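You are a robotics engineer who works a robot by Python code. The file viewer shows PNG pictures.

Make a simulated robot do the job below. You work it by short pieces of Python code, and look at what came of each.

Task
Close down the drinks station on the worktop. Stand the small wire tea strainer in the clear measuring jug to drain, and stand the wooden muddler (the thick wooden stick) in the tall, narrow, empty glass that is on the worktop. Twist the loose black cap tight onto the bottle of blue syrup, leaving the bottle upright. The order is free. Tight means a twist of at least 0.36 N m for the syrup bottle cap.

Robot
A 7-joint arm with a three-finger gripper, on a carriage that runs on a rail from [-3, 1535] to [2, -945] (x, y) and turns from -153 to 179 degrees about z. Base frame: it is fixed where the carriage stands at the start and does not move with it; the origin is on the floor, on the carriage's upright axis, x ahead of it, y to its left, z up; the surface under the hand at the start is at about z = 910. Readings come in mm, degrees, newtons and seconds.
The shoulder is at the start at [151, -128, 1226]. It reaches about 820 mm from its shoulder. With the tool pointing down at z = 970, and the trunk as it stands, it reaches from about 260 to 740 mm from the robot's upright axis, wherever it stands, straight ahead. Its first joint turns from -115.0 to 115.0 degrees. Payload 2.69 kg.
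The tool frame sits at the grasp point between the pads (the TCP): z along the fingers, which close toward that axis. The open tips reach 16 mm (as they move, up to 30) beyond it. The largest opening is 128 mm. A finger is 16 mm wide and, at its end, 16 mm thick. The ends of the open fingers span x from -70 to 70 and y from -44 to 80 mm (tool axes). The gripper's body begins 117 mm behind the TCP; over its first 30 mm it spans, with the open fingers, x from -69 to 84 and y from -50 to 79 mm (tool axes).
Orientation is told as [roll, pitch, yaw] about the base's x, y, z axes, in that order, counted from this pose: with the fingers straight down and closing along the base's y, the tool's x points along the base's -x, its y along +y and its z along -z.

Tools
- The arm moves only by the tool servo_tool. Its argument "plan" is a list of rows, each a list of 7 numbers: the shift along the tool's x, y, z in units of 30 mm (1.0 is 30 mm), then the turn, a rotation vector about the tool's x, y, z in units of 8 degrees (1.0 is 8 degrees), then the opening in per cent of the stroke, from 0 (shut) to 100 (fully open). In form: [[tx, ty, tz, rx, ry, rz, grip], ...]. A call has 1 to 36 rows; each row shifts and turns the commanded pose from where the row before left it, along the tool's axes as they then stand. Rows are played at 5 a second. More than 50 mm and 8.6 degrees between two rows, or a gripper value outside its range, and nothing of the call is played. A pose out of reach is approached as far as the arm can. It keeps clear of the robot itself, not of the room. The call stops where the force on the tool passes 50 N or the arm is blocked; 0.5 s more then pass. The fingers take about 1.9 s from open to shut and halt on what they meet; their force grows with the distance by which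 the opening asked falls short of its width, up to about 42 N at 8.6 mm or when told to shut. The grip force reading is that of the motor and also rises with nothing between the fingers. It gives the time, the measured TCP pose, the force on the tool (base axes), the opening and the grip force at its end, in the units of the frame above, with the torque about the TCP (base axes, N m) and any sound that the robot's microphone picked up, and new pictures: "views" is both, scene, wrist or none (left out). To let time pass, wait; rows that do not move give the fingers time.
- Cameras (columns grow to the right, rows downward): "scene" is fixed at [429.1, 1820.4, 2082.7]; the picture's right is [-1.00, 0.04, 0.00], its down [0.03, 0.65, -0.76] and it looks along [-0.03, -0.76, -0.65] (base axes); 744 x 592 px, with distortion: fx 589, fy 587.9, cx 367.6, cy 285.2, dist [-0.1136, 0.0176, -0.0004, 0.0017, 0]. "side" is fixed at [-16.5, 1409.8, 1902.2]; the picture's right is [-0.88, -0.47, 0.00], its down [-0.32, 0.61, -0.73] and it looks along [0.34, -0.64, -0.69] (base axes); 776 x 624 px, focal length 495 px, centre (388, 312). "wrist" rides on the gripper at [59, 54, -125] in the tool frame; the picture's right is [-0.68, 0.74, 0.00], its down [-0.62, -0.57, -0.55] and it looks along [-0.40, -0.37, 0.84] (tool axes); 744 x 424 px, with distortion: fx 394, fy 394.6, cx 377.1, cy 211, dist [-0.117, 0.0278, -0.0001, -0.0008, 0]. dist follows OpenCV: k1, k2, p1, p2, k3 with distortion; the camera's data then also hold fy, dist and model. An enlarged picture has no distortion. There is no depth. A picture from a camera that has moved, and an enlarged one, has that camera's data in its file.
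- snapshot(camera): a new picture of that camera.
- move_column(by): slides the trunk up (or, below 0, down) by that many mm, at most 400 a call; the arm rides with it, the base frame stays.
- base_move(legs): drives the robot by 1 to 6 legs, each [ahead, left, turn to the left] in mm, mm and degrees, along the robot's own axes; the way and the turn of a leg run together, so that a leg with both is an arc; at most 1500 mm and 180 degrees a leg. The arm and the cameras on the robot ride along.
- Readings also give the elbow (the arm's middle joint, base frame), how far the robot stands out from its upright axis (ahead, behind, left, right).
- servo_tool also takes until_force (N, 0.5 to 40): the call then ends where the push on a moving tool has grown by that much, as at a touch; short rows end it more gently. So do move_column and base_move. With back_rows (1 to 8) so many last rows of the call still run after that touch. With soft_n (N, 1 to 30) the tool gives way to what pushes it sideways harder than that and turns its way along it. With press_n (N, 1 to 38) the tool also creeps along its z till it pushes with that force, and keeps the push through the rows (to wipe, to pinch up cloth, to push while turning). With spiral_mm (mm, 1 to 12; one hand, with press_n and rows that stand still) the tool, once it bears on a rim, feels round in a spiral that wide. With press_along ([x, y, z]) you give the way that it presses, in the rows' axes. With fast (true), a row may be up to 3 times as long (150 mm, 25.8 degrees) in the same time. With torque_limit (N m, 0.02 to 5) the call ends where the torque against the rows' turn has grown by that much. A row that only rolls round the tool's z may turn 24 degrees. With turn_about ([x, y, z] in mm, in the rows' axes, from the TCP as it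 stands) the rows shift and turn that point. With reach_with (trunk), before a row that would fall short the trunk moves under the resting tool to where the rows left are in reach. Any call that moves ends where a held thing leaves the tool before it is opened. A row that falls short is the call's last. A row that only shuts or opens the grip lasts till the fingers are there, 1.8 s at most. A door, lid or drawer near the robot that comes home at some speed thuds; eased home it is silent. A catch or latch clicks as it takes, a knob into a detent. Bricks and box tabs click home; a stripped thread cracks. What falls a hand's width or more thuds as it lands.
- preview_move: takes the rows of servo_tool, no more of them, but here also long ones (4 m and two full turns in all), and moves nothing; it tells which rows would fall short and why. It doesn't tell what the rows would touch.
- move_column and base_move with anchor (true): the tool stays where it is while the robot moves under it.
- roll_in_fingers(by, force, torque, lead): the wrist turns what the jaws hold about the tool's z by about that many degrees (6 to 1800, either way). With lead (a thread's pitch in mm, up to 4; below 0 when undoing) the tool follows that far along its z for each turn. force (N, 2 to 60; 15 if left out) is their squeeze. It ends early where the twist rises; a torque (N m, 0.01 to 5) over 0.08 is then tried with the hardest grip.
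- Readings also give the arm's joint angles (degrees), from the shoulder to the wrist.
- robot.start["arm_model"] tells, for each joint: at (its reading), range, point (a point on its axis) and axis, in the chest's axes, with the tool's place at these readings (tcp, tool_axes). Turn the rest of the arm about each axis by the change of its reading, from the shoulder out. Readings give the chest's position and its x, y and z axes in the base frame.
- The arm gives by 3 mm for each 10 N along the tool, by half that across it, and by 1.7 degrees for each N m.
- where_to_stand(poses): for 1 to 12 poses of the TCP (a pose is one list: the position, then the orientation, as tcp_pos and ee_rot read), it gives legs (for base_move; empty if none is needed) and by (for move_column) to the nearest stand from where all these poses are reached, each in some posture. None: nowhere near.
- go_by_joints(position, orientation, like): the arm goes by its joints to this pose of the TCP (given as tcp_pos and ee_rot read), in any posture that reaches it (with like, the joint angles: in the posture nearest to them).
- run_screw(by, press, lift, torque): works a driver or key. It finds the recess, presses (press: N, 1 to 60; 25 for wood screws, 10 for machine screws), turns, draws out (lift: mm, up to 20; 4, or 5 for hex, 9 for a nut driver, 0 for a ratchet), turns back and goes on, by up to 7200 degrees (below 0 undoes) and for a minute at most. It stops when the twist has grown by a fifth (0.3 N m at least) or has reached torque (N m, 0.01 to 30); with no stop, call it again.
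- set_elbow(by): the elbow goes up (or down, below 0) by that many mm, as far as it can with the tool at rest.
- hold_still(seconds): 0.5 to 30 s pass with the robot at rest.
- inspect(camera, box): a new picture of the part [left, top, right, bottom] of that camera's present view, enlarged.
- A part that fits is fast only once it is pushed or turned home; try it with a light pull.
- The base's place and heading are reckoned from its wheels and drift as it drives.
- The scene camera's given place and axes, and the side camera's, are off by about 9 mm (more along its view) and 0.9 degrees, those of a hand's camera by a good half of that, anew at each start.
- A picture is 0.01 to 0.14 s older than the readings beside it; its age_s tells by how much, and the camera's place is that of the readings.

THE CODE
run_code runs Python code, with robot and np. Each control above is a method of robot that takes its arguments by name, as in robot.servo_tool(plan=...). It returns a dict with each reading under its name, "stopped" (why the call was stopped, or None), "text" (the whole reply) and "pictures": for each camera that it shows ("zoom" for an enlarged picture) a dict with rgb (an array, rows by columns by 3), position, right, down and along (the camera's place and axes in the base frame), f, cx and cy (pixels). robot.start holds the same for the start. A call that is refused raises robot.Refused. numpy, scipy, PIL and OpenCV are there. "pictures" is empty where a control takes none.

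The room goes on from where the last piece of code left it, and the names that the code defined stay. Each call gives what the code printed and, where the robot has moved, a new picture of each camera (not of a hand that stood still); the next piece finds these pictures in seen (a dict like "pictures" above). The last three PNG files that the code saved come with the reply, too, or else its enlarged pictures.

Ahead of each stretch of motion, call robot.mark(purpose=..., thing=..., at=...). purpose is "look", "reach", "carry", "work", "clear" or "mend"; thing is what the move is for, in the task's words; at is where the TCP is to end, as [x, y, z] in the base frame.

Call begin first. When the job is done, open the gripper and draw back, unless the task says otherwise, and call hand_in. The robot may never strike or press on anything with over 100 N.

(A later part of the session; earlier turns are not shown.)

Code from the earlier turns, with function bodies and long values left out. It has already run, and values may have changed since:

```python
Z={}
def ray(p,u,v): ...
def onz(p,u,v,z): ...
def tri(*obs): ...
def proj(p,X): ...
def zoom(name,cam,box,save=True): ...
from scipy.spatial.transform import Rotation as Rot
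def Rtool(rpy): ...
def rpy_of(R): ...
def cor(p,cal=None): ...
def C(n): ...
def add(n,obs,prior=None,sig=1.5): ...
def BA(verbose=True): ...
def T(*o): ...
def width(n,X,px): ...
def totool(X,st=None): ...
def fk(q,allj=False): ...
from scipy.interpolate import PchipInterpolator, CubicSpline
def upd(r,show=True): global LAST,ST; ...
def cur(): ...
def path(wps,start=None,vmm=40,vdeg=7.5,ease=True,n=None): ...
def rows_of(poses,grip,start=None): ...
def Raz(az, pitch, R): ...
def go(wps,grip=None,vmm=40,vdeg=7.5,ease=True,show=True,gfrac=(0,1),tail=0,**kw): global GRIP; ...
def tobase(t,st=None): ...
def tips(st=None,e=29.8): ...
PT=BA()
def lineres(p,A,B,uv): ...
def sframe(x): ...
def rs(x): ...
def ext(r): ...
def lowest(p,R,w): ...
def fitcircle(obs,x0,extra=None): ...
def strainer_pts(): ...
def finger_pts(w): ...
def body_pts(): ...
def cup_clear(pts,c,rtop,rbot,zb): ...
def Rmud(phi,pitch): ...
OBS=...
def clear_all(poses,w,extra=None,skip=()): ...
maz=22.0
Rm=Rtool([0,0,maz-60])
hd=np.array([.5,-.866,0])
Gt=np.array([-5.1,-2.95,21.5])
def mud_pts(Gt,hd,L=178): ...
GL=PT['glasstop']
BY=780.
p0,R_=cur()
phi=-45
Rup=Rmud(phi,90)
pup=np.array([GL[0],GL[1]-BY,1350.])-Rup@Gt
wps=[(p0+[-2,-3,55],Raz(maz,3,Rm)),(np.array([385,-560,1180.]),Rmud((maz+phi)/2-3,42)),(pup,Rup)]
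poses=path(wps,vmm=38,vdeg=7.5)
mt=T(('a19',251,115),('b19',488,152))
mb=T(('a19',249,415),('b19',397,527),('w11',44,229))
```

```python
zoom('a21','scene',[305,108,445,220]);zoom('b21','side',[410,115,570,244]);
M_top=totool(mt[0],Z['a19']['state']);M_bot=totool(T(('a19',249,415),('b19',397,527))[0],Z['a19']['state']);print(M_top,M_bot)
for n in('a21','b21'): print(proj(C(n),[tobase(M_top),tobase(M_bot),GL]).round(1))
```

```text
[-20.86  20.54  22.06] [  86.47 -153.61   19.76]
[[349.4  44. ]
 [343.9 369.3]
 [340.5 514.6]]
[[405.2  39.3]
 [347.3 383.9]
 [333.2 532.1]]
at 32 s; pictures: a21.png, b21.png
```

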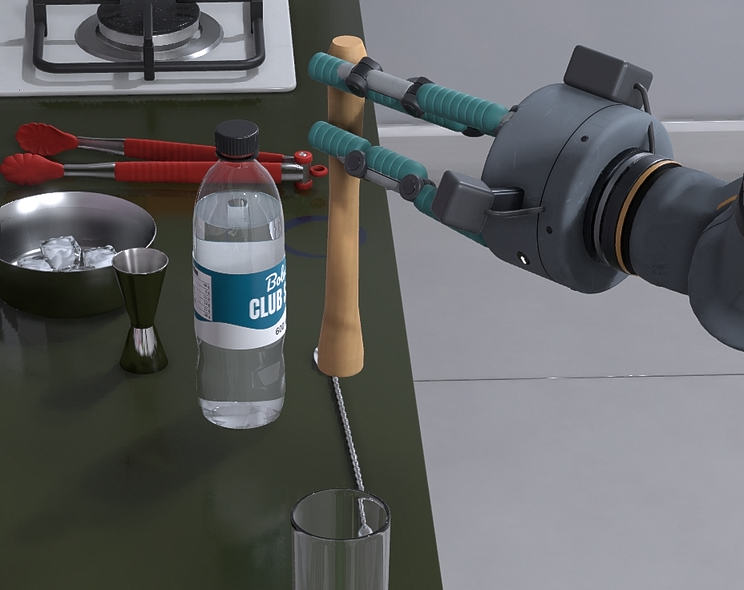

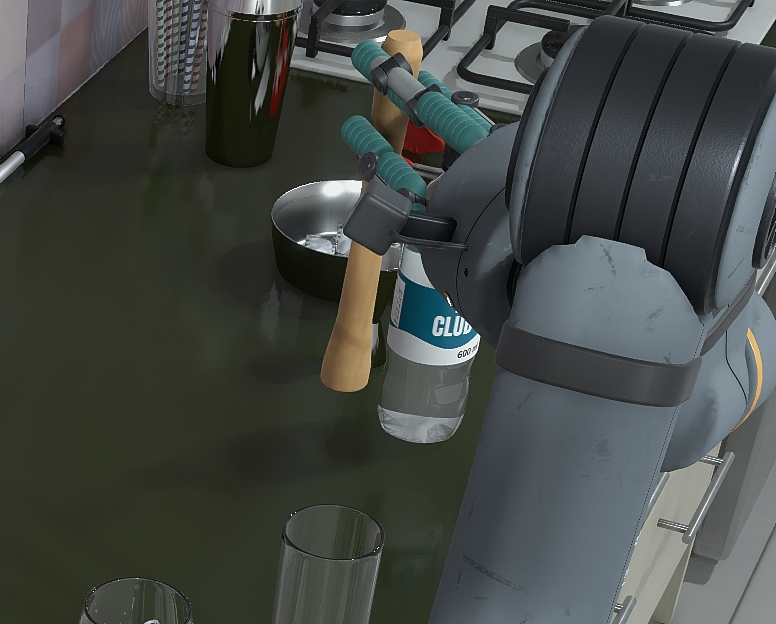

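```python
t2=T(('a21',347,41),('b21',404,36));b2=T(('a21',341,367),('b21',344,381));print(t2,b2,t2[0]-tobase(M_top),b2[0]-tobase(M_bot),T(('a21',340.5,514.5),('b21',333,532)))
DK=(t2[0]-tobase(M_top)+b2[0]-tobase(M_bot))/2
GLk=GL-DK*[1,1,0];print(DK,GLk,width('a4',PT['glassbot'],133),width('b4',PT['glassbot'],152))
hd=(M_bot-M_top);ML=np.linalg.norm(hd);hd/=ML;print(ML,hd)
mp=mud_pts(M_bot-178*hd,hd)
e=np.array([np.cos(np.radians(phi)),np.sin(np.radians(phi)),0])
for pitch,off in((90,0),(90,-8),(85,-4),(82,-6),(80,-7),(78,-9)):
    R=Rmud(phi,pitch);p=np.array([GLk[0],GLk[1],922.5])+e*off-R@M_bot;p[2]+=922.5-(mp@R.T+p)[:,2].min()
    print(pitch,off,p,'mud',cup_clear(mp@R.T+p,GLk,29.5,28,922).round(1),[cup_clear(finger_pts(w)@R.T+p,GLk,31,30,922).round(1) for w in(31.4,38,42)],(finger_pts(31.4)[:112*3]@R.T+p)[:,2].min())
```

```text
(array([ 338.4,  159.2, 1379.3]), [0.1, 0.1]) (array([ 341.3,  166.9, 1175.9]), [0.1, 0.1]) [ 1.13 -0.86  1.32] [1.78 1.78 2.43] (array([ 340. ,  146.2, 1059.1]), [0.0, 0.0])
[1.45 0.46 1.87] [ 338.65  144.87 1058.51] 56.29659927720203 56.96691146740853
204.58140189176527 [ 0.52 -0.85 -0.01]
90 0 [ 326.04  160.19 1099.2 ] mud 13.1 [np.float64(3.2), np.float64(1.3), np.float64(1.1)] 1058.0814791660284
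90 -8 [ 320.38  165.85 1099.2 ] mud 5.9 [np.float64(4.2), np.float64(3.1), np.float64(3.0)] 1058.0814791660284
85 -4 [ 334.13  152.11 1101.26] mud 8.3 [np.float64(6.7), np.float64(3.8), np.float64(2.0)] 1064.0947575129492
82 -6 [ 339.28  146.95 1101.97] mud 3.6 [np.float64(9.8), np.float64(6.9), np.float64(5.4)] 1065.2294004933494
80 -7 [ 342.95  143.29 1102.17] mud 0.1 [np.float64(7.8), np.float64(4.8), np.float64(3.1)] 1065.7686374202278
78 -9 [ 345.9   140.34 1102.15] mud 0.1 [np.float64(6.9), np.float64(4.2), np.float64(2.9)] 1065.3329894103172
at 32 s; pictures: none, as the robot has not moved
```

```python
def mpose(pitch,off,z):
    R=Rmud(phi,pitch);p=np.array([GLk[0],GLk[1],z])+e*off-R@M_bot;p[2]+=z-(mp@R.T+p)[:,2].min();return p,R
wps=[mpose(89,0,1100),mpose(87,0,1040),mpose(83.5,-6,932)]
poses=path(wps,vmm=28,vdeg=5)
print([cup_clear(mp@R.T+p,GLk,29.5,28,922).round(1) for p,R in poses])
r=robot.preview_move(plan=rows_of(poses+[mpose(83.5,-6,918)],16));print(r['text'])
if r['text']=='every row is in reach':
    robot.mark(purpose='carry',thing='wooden muddler',at=[float(x) for x in mpose(83.5,-6,922.5)[0].round()])
    r=go(wps,vmm=28,vdeg=5)
    if not r['stopped'] and np.linalg.norm(r['ft_force'])<3:
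        upd(robot.servo_tool(plan=rows_of([mpose(83.5,-6,z) for z in(930,928,926,924,922,920.5)],16),until_force=2))
    print((mp@cur()[1].T+cur()[0])[:,2].min())
    zoom('a22','scene',[320,170,430,258]);zoom('b22','side',[425,190,535,278]);
```

```text
[np.float64(106.8), np.float64(90.5), np.float64(65.9), np.float64(39.9), np.float64(17.6), np.float64(14.1), np.float64(13.2), np.float64(12.4), np.float64(10.5), np.float64(8.8), np.float64(7.9)]
every row is in reach
t: 35.0
tcp_pos: [336.8, 150.9, 1110.2]
ee_rot: [82.4, -29.5, -131.4]
ft_force: [-0.3, -0.6, 0.7]
ft_torque: [-0.01, 0.06, 0.0]
gripper_width: 31.4
grasp_force: 37.1
joint angles: [58.6, 31.1, 57.2, 118.6, 105.5, 96.5, -146.1]
elbow: [141.3, 396.9, 1371.5]
joints allow a turn about the tool's z of: [320.0, -30.0]
trunk travel left (down, up): [-863.0, 127.0]
robot x, y, heading: [1.8, 795.9, 0.0]
stands out: [379.0, 218.0, 950.0, 1951.0]
chest position: [-1.0, 795.6, 1246.1]
chest axes: [[1.0, -0.0031, 0.0], [0.0031, 1.0, 0.0001], [0.0, -0.0001, 1.0]]
rows 11 err [ 0.8   0.66 -0.98] [ 0.28 -0.12 -0.19]
t: 36.5
tcp_pos: [335.4, 149.2, 1100.9]
ee_rot: [82.6, -30.0, -131.4]
ft_force: [-0.4, 0.3, -1.0]
ft_torque: [-0.03, 0.0, 0.03]
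gripper_width: 31.4
grasp_force: 37.2
joint angles: [58.7, 31.3, 59.4, 117.2, 104.8, 97.6, -147.5]
elbow: [138.5, 397.9, 1363.3]
joints allow a turn about the tool's z of: [320.0, -110.0]
trunk travel left (down, up): [-863.0, 127.0]
robot x, y, heading: [1.8, 795.9, 0.0]
stands out: [378.0, 218.0, 950.0, 1951.0]
chest position: [-0.9, 795.6, 1246.1]
chest axes: [[1.0, -0.0031, 0.0], [0.0031, 1.0, 0.0001], [0.0, -0.0001, 1.0]]
921.7623539327726
at 37 s; pictures: scene, wrist, side, a22.png, b22.png
```

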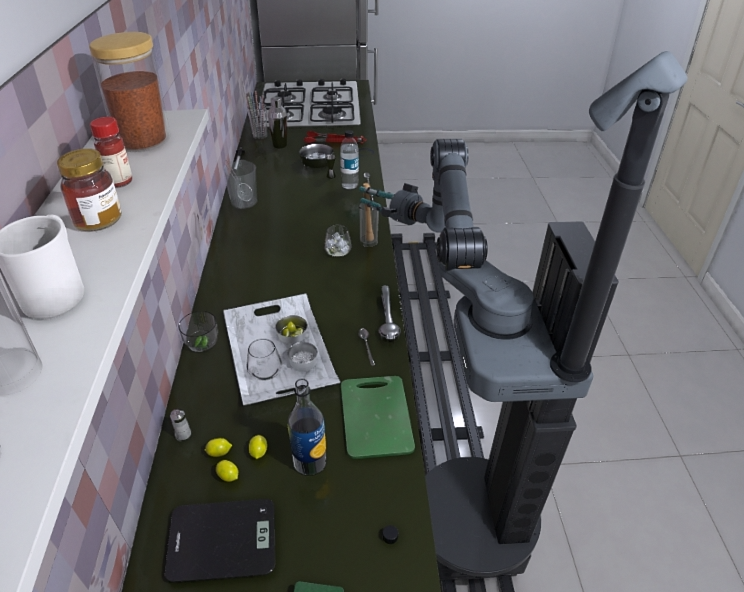

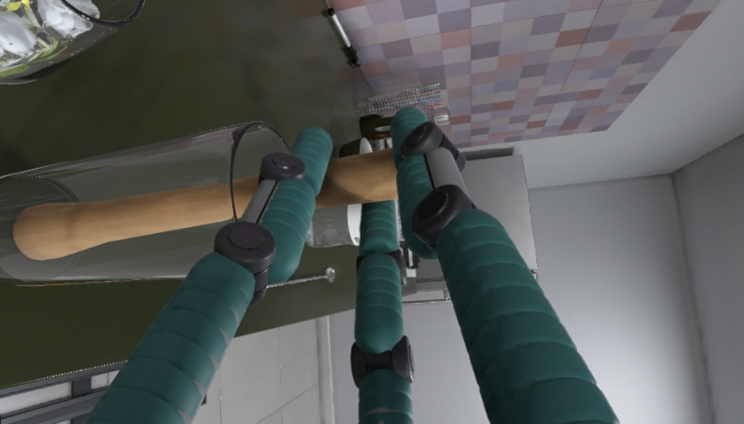

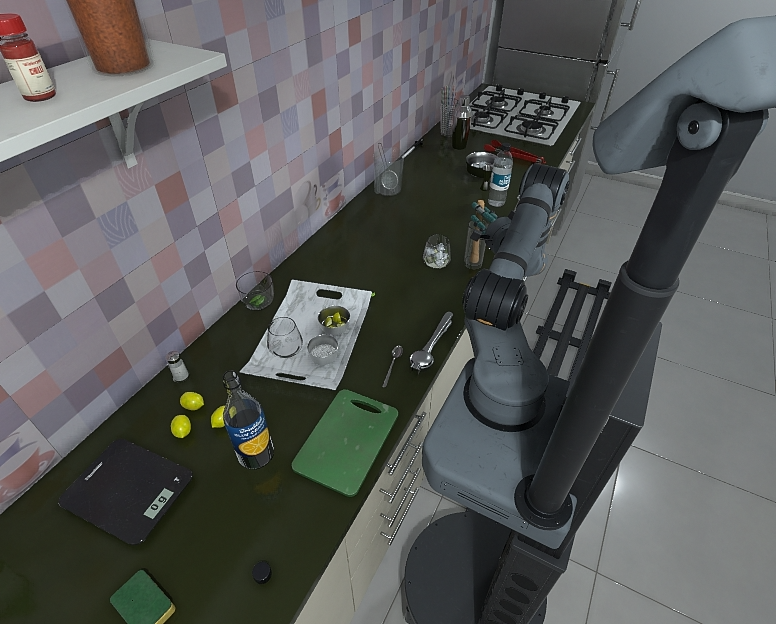

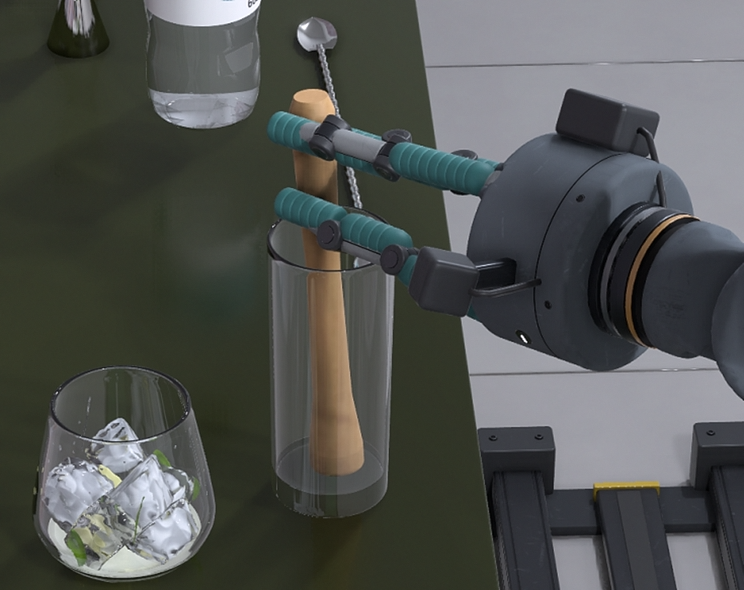

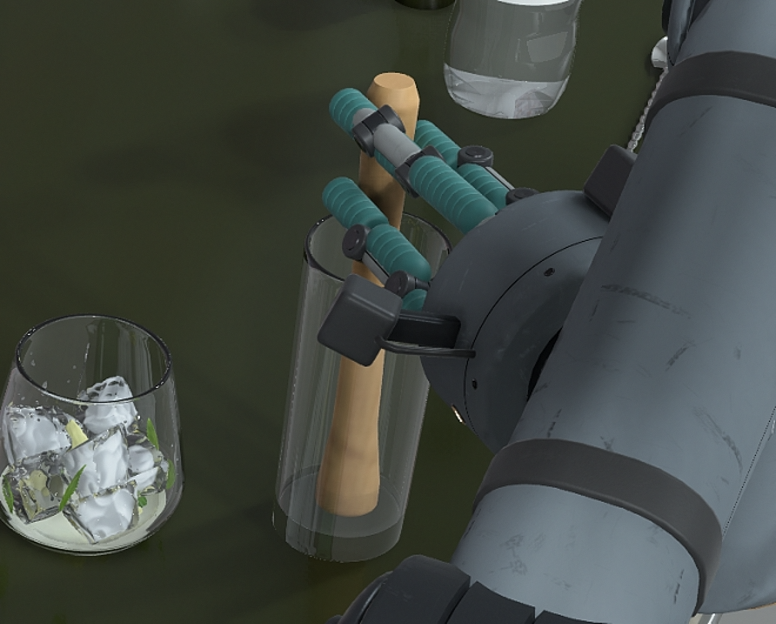

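```python
print(T(('a22',310,97),('b22',394,81)),tobase(M_top))
p0,R_=cur()
pb=p0-R_[:,2]*55+[0,0,30]
ps=[(p0+[0,0,0.5],R_),(p0+[0,0,1.5],R_),(p0+[0,0,2],R_)]+path([(pb,R_)],start=(p0+[0,0,2],R_),vmm=28)
r=robot.preview_move(plan=rows_of(ps,33));print(r['text'])
if r['text']=='every row is in reach':
    robot.mark(purpose='clear',thing='wooden muddler',at=[float(x) for x in pb.round()])
    upd(robot.servo_tool(plan=rows_of(ps,33)));GRIP=33
    zoom('a23','scene',[320,170,430,258]);zoom('b23','side',[425,190,535,278]);
```

```text
(array([ 349.7,  125.9, 1127.5]), [0.1, 0.1]) [ 347.65  126.   1126.51]
every row is in reach
t: 39.0
tcp_pos: [297.0, 188.8, 1137.2]
ee_rot: [82.6, -30.0, -131.1]
ft_force: [-1.0, 0.2, 0.2]
ft_torque: [-0.04, 0.01, 0.0]
gripper_width: 42.3
grasp_force: 0.1
joint angles: [63.9, 32.0, 50.4, 131.7, 97.1, 102.3, -153.7]
elbow: [98.6, 415.2, 1404.1]
joints allow a turn about the tool's z of: [330.0, -20.0]
trunk travel left (down, up): [-863.0, 127.0]
robot x, y, heading: [1.8, 795.9, 0.0]
stands out: [341.0, 218.0, 950.0, 1951.0]
chest position: [-1.4, 795.5, 1246.6]
chest axes: [[1.0, -0.0031, 0.0003], [0.0031, 1.0, 0.0002], [-0.0003, -0.0002, 1.0]]
at 39 s; pictures: scene, wrist, side, a23.png, b23.png
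```

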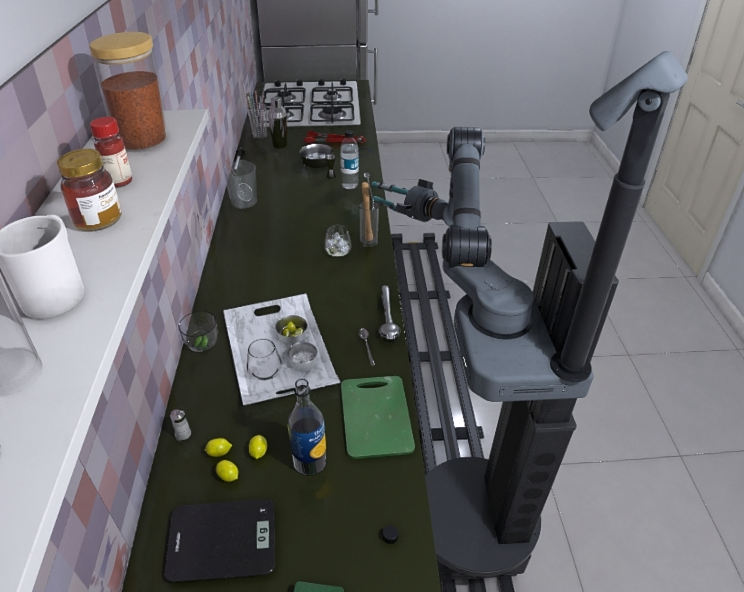

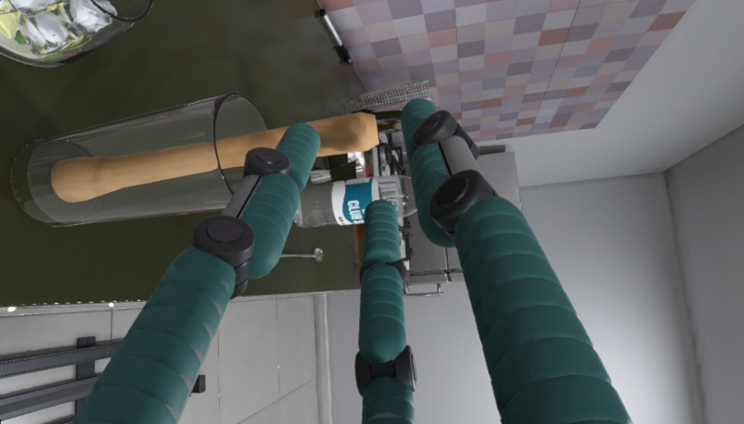

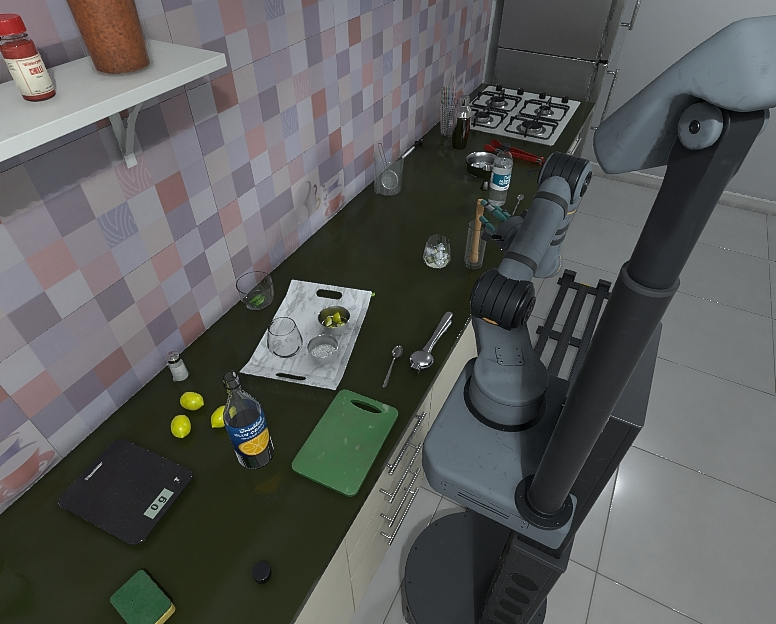

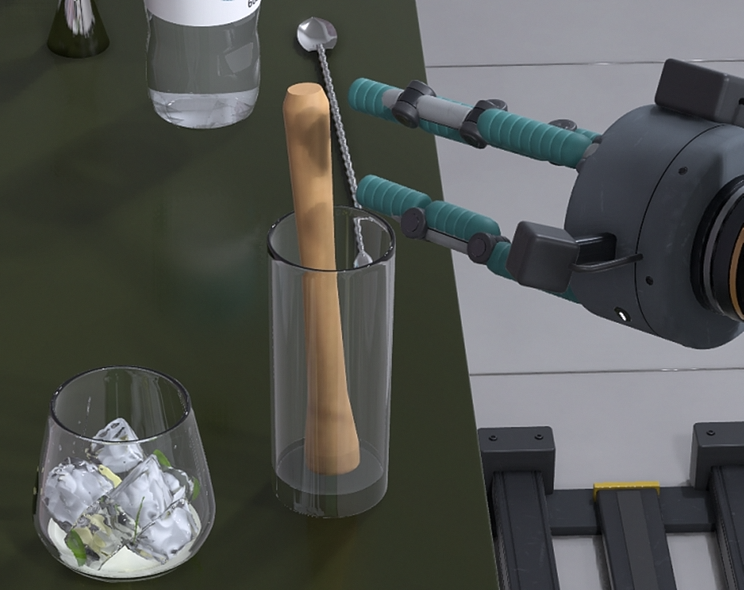

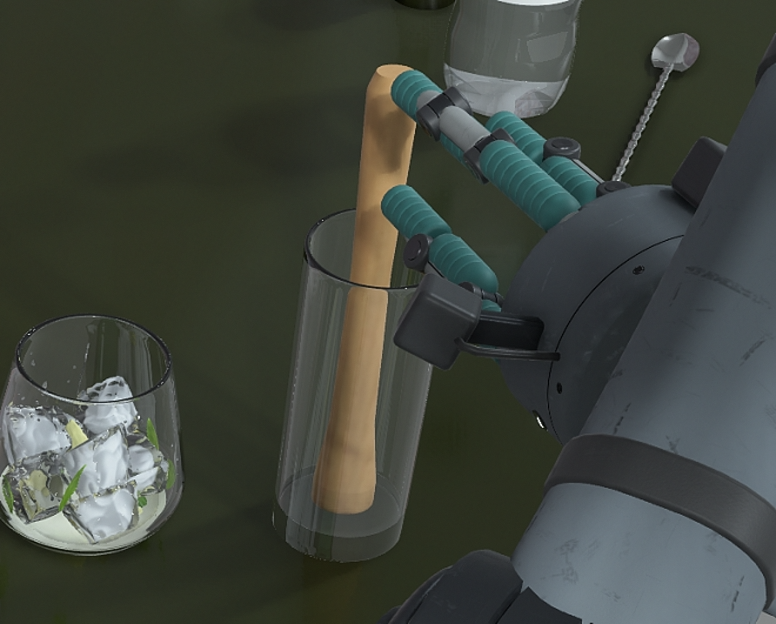

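```python
OBS['muddler']=(352,122,14,1130)
def path2(W,vmm=44,vdeg=8.0):
    W=np.array(W,float); mk=lambda w:Raz(w[3],w[4],Rtool([0,0,w[5]]))
    p0,R_0=cur(); W[0,:3]=p0; d0=Rot.from_matrix(R_0@mk(W[0]).T).as_rotvec()
    d=np.maximum(np.linalg.norm(np.diff(W[:,:3],axis=0),axis=1)/vmm,np.linalg.norm(np.diff(W[:,4:],axis=0),axis=1)/vdeg)
    t=np.concatenate([[0],np.cumsum(d)]);f=PchipInterpolator(t,W)
    RR=lambda x:Rot.from_rotvec(d0*max(0,1-x/t[1])).as_matrix()@mk(f(x))
    tt=np.linspace(0,t[-1],500);pp=f(tt)[:,:3];rr=Rot.from_matrix([RR(x) for x in tt])
    ds=np.maximum(np.linalg.norm(np.diff(pp,axis=0),axis=1)/vmm,np.degrees((rr[1:]*rr[:-1].inv()).magnitude())/vdeg)+1e-9
    S=np.concatenate([[0],np.cumsum(ds)]);N=int(np.ceil(S[-1]))
    while True:
        w=np.minimum(1,np.minimum(np.arange(1,N+1),np.arange(N,0,-1))/3.)
        if w.sum()>=S[-1]: break
        N+=1
    return [(f(x)[:3],RR(x)) for x in np.interp(np.cumsum(w)/w.sum()*S[-1],S,tt)]
CAP=PT['cap']-DK*[1,1,0];BT=PT['btop']-DK*[1,1,0];print(CAP,BT)
W=[[0,0,0,-45,83.5,-105],[335,300,1170,-35,50,-80],[405,560,1190,-15,15,-25],[415,830,1185,0,0,25],[362,1130,1110,0,0,75],[CAP[0],CAP[1],990,0,0,92]]
poses=path2(W);print(len(poses),clear_all(poses,56))
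print(robot.preview_move(plan=rows_of(poses+[(np.array([CAP[0],CAP[1],944]),Rtool([0,0,92])),(np.array([400,1160,1200]),Rtool([0,0,125])),(np.array([BT[0],BT[1],1245]),Rtool([0,0,150])),(np.array([BT[0],BT[1],1198]),Rtool([0,0,150]))],40))['text'])
```

```text
[ 348.8  1216.08  930.42] [ 519.28 1021.48 1183.46]
33 {'soda': 370, 'shaker': 828, 'jigger': 506, 'bowl': 599, 'glass': 37, 'tumbler': 123, 'jug': 514, 'syrup': 40, 'muddler': 47}
Traceback (most recent call last):
  File "code40", line 20, in <module>
    print(robot.preview_move(plan=rows_of(poses+[(np.array([CAP[0],CAP[1],944]),Rtool([0,0,92])),(np.array([400,1160,1200]),Rtool([0,0,125])),(np.array([BT[0],BT[1],1245]),Rtool([0,0,150])),(np.array([BT[0],BT[1],1198]),Rtool([0,0,150]))],40))['text'])
          ~~~~~~~~~~~~~~~~~~^^^^^^^^^^^^^^^^^^^^^^^^^^^^^^^^^^^^^^^^^^^^^^^^^^^^^^^^^^^^^^^^^^^^^^^^^^^^^^^^^^^^^^^^^^^^^^^^^^^^^^^^^^^^^^^^^^^^^^^^^^^^^^^^^^^^^^^^^^^^^^^^^^^^^^^^^^^^^^^^^^^^^^^^^^^^^^^^^^^^^^^^^^^^^^^^^^^^^^^^^^^^^^^^^^^^^^^
Refused: the rows must be a list of 1 to 36 entries
at 39 s; pictures: none, as the robot has not moved
```

```python
print(robot.preview_move(plan=rows_of(poses,40))['text'])
print(robot.preview_move(plan=rows_of(poses[::2]+[(np.array([CAP[0],CAP[1],944]),Rtool([0,0,92])),(np.array([400,1160,1200]),Rtool([0,0,125])),(np.array([BT[0],BT[1],1245]),Rtool([0,0,150])),(np.array([BT[0],BT[1],1198]),Rtool([0,0,150]))],40))['text'])
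```

```text
every row is in reach
every row is in reach
at 39 s; pictures: scene, wrist, side
```

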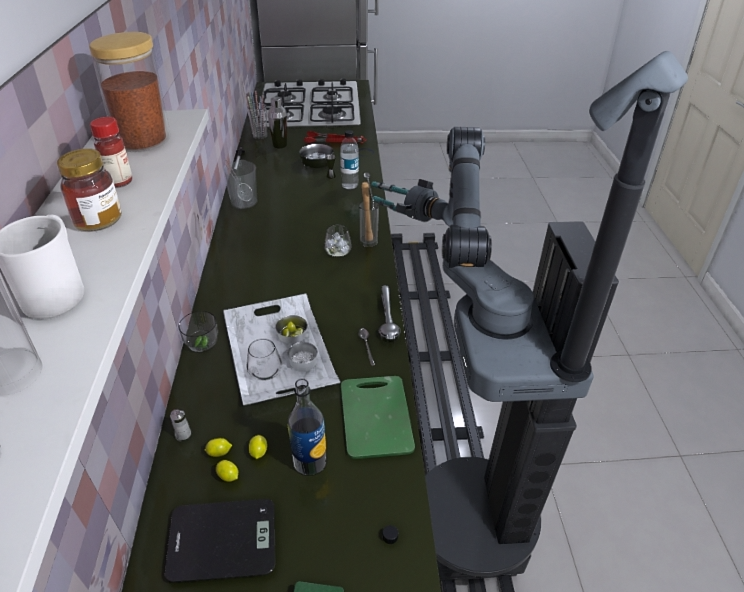

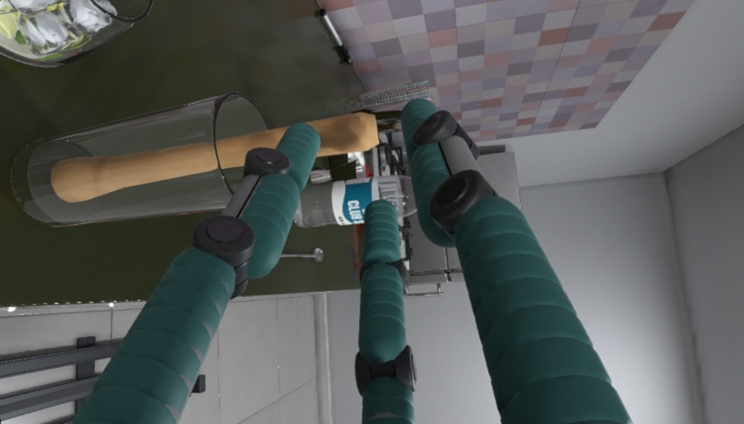

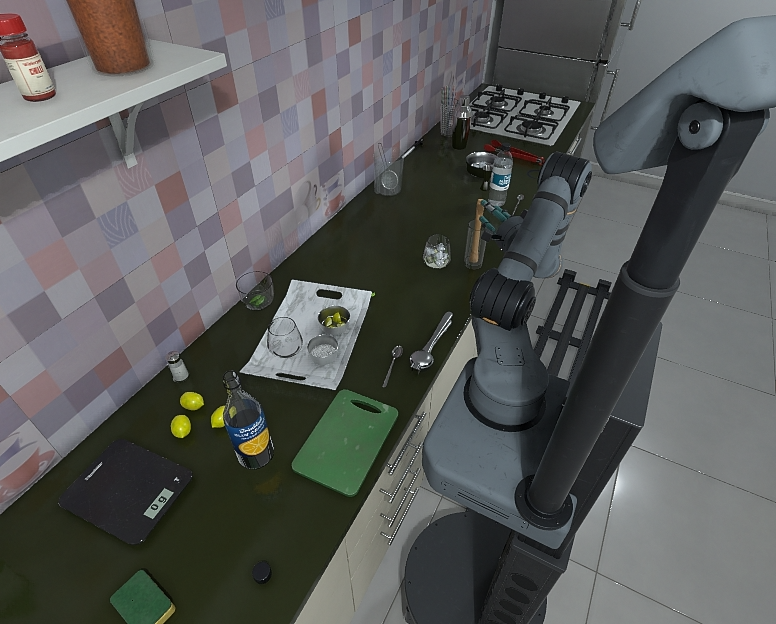

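```python
robot.mark(purpose='reach',thing='loose black cap',at=[float(CAP[0].round()),float(CAP[1].round()),945.])
g=np.interp(np.arange(len(poses)),[8,20],[33,44])
upd(robot.servo_tool(plan=rows_of(poses,g)));GRIP=44
zoom('w13','wrist',[220,20,520,191]);zoom('a24','scene',[335,475,445,563]);zoom('b24','side',[200,510,310,598]);
```

```text
t: 46.1
tcp_pos: [347.9, 1218.9, 989.9]
ee_rot: [0.1, 0.3, 92.1]
ft_force: [0.5, 1.0, -0.1]
ft_torque: [0.01, 0.05, -0.01]
gripper_width: 56.4
grasp_force: 0.1
joint angles: [-37.4, -26.2, 39.7, 106.9, -10.1, 39.1, -38.7]
elbow: [278.4, 1076.4, 1443.6]
joints allow a turn about the tool's z of: [220.0, -130.0]
trunk travel left (down, up): [-863.0, 127.0]
robot x, y, heading: [1.8, 795.9, 0.0]
stands out: [407.0, 219.0, 950.0, 1951.0]
chest position: [-1.0, 795.6, 1246.6]
chest axes: [[1.0, -0.0031, 0.0], [0.0031, 1.0, 0.0001], [0.0, -0.0001, 1.0]]
at 46 s; pictures: scene, wrist, side, w13.png, a24.png, b24.png
```

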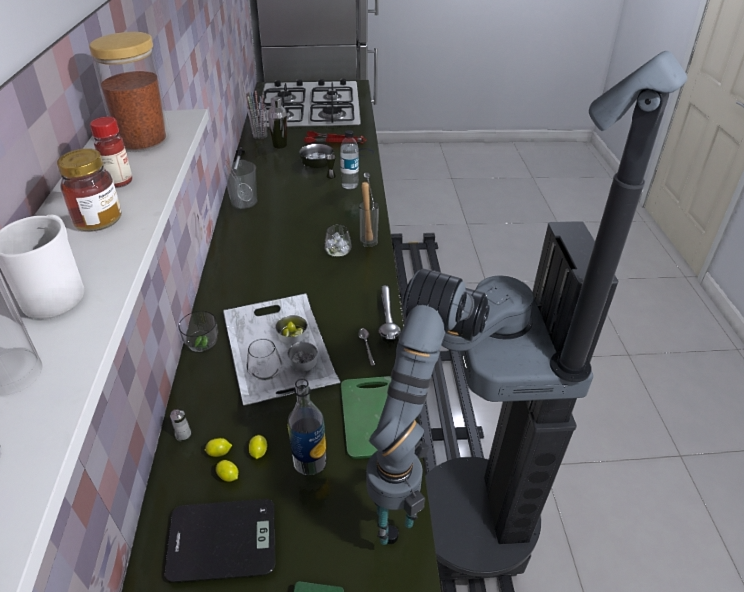

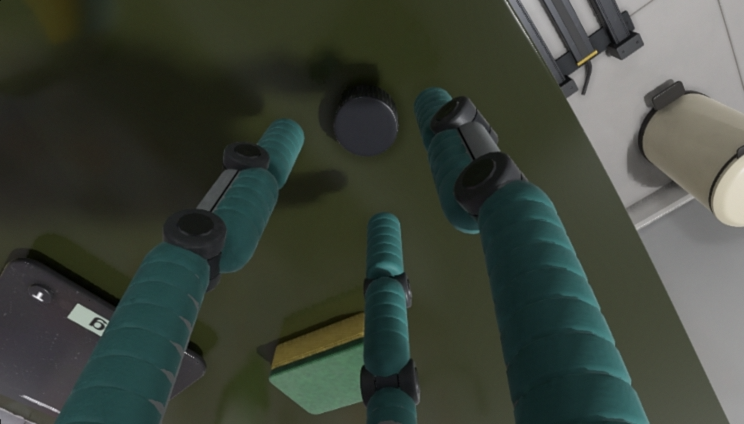

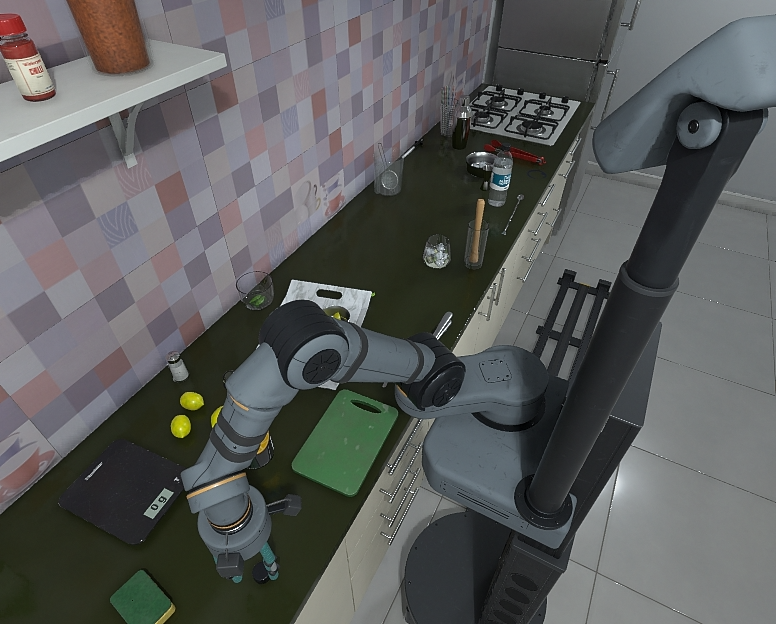

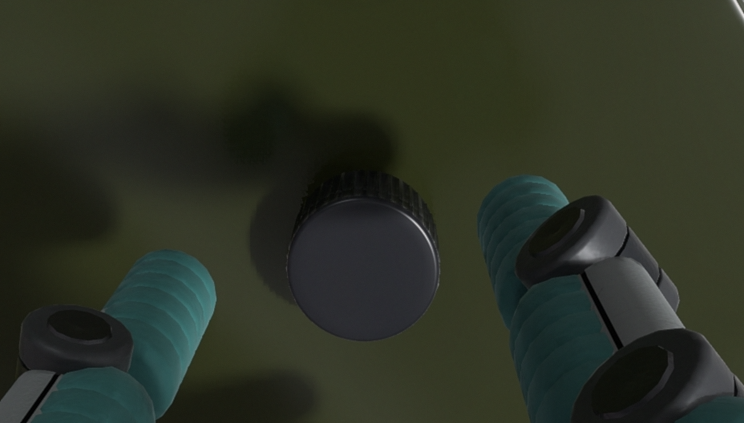

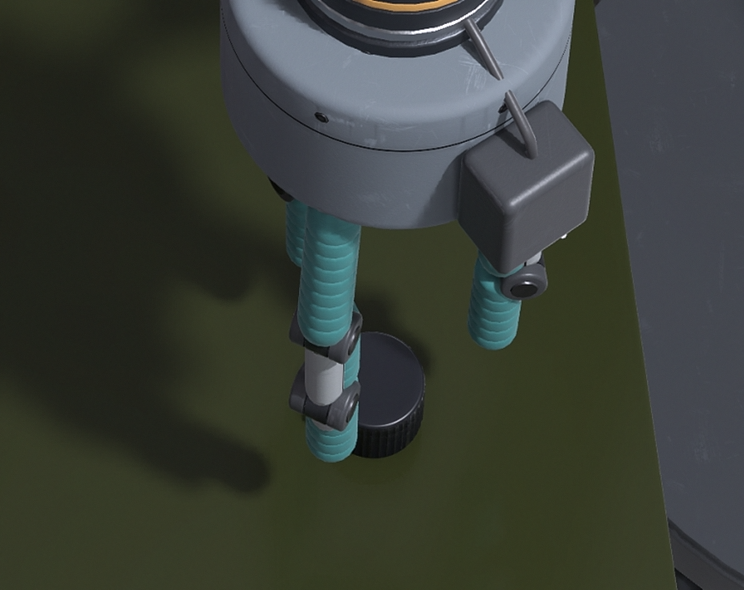

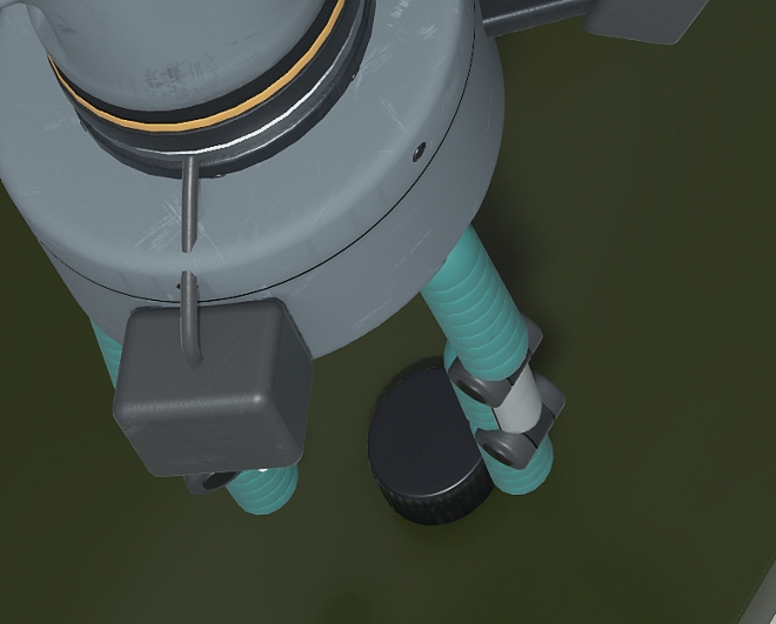

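```python
cp=[('w13',288,270),('w13',364,341),('w13',439,268),('w13',364,197),('w13',310,320),('w13',417,320),('w13',415,217),('w13',312,218)]
print(fitcircle(cp,[349,1216,930,16.4],lambda x:[(x[2]-930.4)*3]))
print(T(('a24',493,331),('b24',522,467)),T(('a24',331,441),('b24',267,486)),tips())
print([proj(C(n),tips()).round() for n in('a24','b24','w13')])
print('cap bottom',fitcircle([('a6',374,383),('a6',335,371),('a6',415,368),('a6',308,335),('b6',385,431),('b6',440,411),('b6',480,345),('b6',335,415)],[350,1216,910,16.4]))
print('ring',fitcircle([('a5',282,113),('a5',324,142),('a5',367,108),('a5',297,134),('a5',352,133),('b5',251,110),('b5',295,141),('b5',354,95),('b5',335,127),('b5',265,133)],[520,1022,1160,16.4]))
print('lip',fitcircle([('a5',285.5,73),('a5',320,46),('a5',356,70),('a5',321,98),('b5',247,69),('b5',296,30),('b5',333,56),('b5',285,95)],[520,1022,1183,13.5]))
```

```text
(array([ 345.82, 1215.81,  930.4 ,   15.86]), array([ 0.04, -0.03,  0.01,  0.12,  0.16, -0.13,  0.09, -0.26,  0.  ]))
(array([ 313.4, 1218.5,  961.2]), [0.0, 0.0]) (array([ 367.1, 1251.6,  960.9]), [0.2, 0.2]) [array([ 311.68, 1217.42,  960.16]), array([ 367.09, 1188.08,  960.23]), array([ 364.79, 1250.73,  959.9 ])]
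[array([[498., 329.],
       [318., 250.],
       [339., 440.]]), array([[531., 468.],
       [428., 254.],
       [277., 488.]]), array([[516., 223.],
       [169., 295.],
       [401., 505.]])]
cap bottom (array([ 350.15, 1216.5 ,  911.41,   16.35]), array([-0.02,  0.07, -0.49, -0.04,  0.1 ,  0.37, -0.1 ,  0.11]))
ring (array([ 520.4 , 1022.32, 1163.16,   16.53]), array([ 0.11,  0.37, -0.18, -0.38,  0.38,  0.26, -0.22, -0.04,  0.09, -0.39]))
lip (array([ 520.5 , 1021.97, 1183.64,   13.52]), array([ 0.17, -0.03, -0.14, -0.62,  0.2 , -0.18,  0.14,  0.47]))
at 46 s; pictures: none, as the robot has not moved
```

```python
Rc=Rtool([0,0,92]);pc=np.array([347,1215.7,943.5])
poses=path([(pc,Rc)],vmm=18);n=len(poses)
upd(robot.servo_tool(plan=rows_of(poses+[poses[-1]]*5,[44]*(n-1)+[40,34,27,18,8,0])));GRIP=0
zoom('w14','wrist',[220,70,520,241]);zoom('a25','scene',[345,495,435,567]);zoom('b25','side',[215,535,305,607]);
```

```text
t: 49.5
tcp_pos: [347.7, 1214.6, 944.8]
ee_rot: [-0.5, -0.1, 92.0]
ft_force: [0.7, -0.3, 0.1]
mean force: [0.06, -0.07, -0.04]
ft_torque: [-0.01, -0.01, 0.0]
gripper_width: 32.1
grasp_force: 35.3
joint angles: [-36.8, -27.1, 46.0, 108.8, -7.9, 28.8, -35.1]
elbow: [286.1, 1094.2, 1420.4]
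joints allow a turn about the tool's z of: [220.0, -140.0]
trunk travel left (down, up): [-863.0, 127.0]
robot x, y, heading: [1.8, 795.9, 0.0]
stands out: [404.0, 219.0, 950.0, 1951.0]
chest position: [-1.0, 795.7, 1246.6]
chest axes: [[1.0, -0.0031, 0.0], [0.0031, 1.0, 0.0], [0.0, 0.0, 1.0]]
at 50 s; pictures: scene, wrist, side, w14.png, a25.png, b25.png
```

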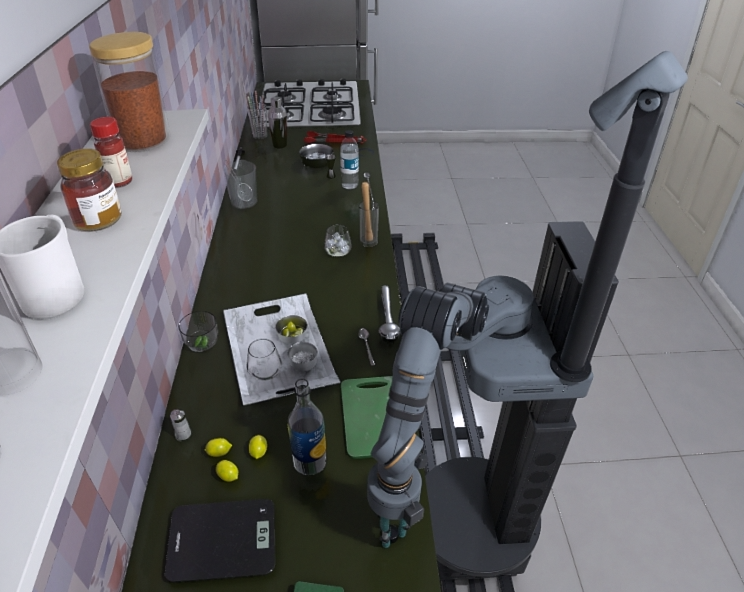

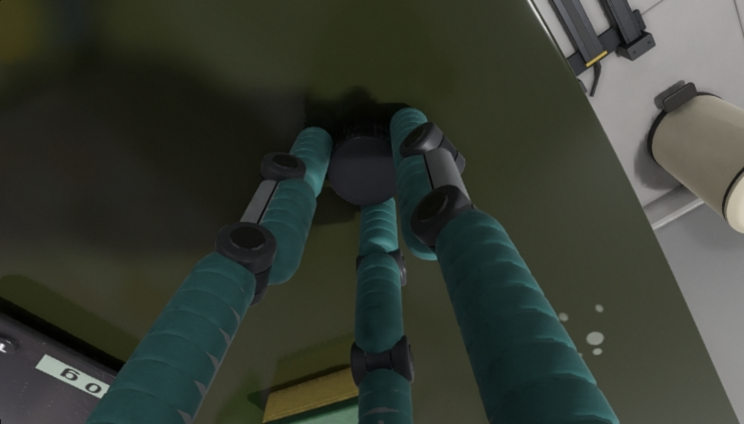

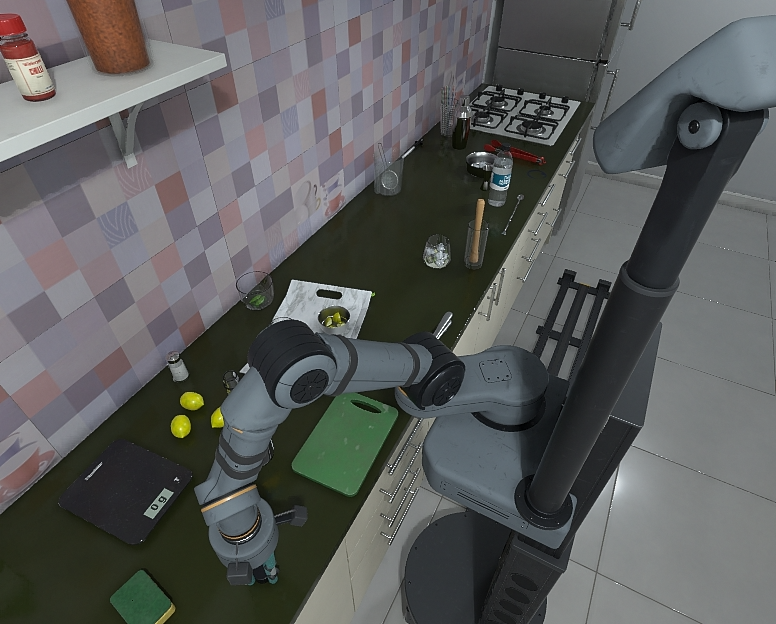

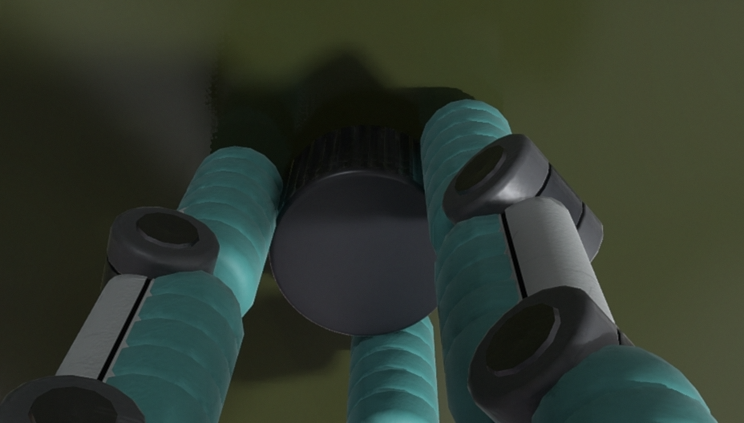

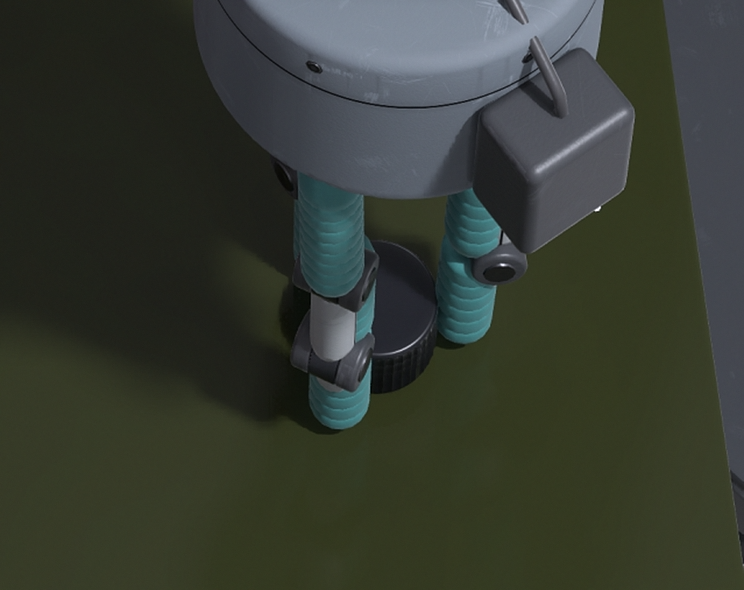

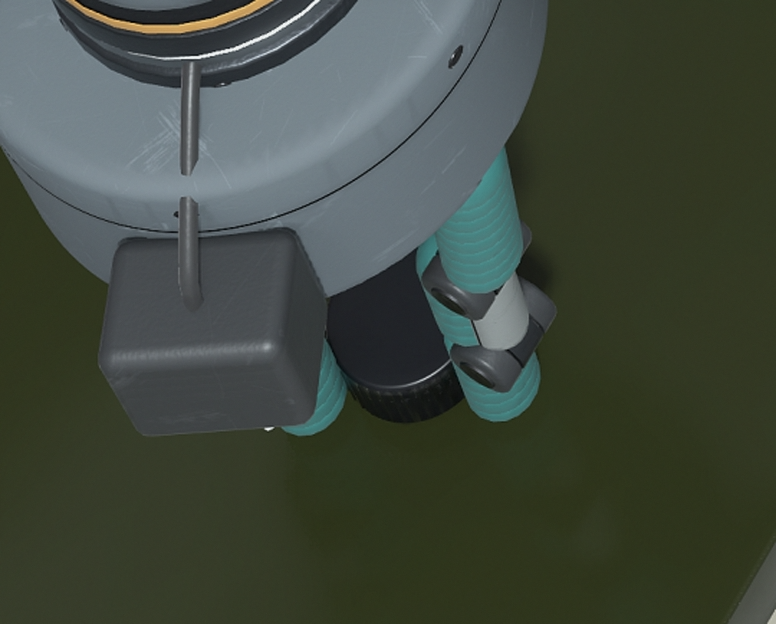

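```python
BT=np.array([520.45,1022.1,1183.6])-[2,1,1]
Rb=Rtool([0,0,155]);p0,_=cur()
wps=[(p0+[6,-6,90],Rtool([0,0,101])),(np.array([420,1135,1225.]),Rtool([0,0,132])),(np.array([495,1048,1256.]),Rtool([0,0,151])),(np.array([BT[0],BT[1],1243.]),Rb)]
poses=path(wps,vmm=36)
capp=np.array([[16.4*np.cos(a),16.4*np.sin(a),34.3] for a in np.radians(np.arange(0,360,20))])
print(clear_all(poses,32,capp))
r=robot.preview_move(plan=rows_of(poses,0));print(r['text'])
if r['text']=='every row is in reach':
    robot.mark(purpose='carry',thing='loose black cap',at=[float(BT[0].round()),float(BT[1].round()),1205.])
    go(wps,vmm=36)
    zoom('w15','wrist',[250,50,490,187]);zoom('a26','scene',[255,330,345,402]);zoom('b26','side',[175,325,275,405]);
```

```text
{'soda': 1161, 'shaker': 1522, 'jigger': 1282, 'bowl': 1359, 'glass': 824, 'tumbler': 772, 'jug': 1063, 'syrup': 25, 'muddler': 837}
every row is in reach
t: 53.2
tcp_pos: [521.8, 1018.0, 1240.6]
ee_rot: [0.2, -0.5, 155.0]
ft_force: [0.0, -0.5, -0.9]
ft_torque: [-0.01, -0.02, -0.02]
gripper_width: 32.1
grasp_force: 34.7
joint angles: [-10.4, -22.0, 20.0, 74.7, -32.2, 103.6, -155.1]
elbow: [324.3, 893.9, 1503.4]
joints allow a turn about the tool's z of: [360.0, -20.0]
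trunk travel left (down, up): [-863.0, 127.0]
robot x, y, heading: [1.8, 795.9, 0.0]
stands out: [590.0, 218.0, 950.0, 1951.0]
chest position: [-0.7, 795.8, 1246.6]
chest axes: [[1.0, -0.0031, -0.0002], [0.0031, 1.0, 0.0], [0.0002, 0.0, 1.0]]
rows 16 err [ 3.35 -3.1  -2.4 ] [0.03 0.54 0.  ]
at 53 s; pictures: scene, wrist, side, w15.png, a26.png, b26.png
```

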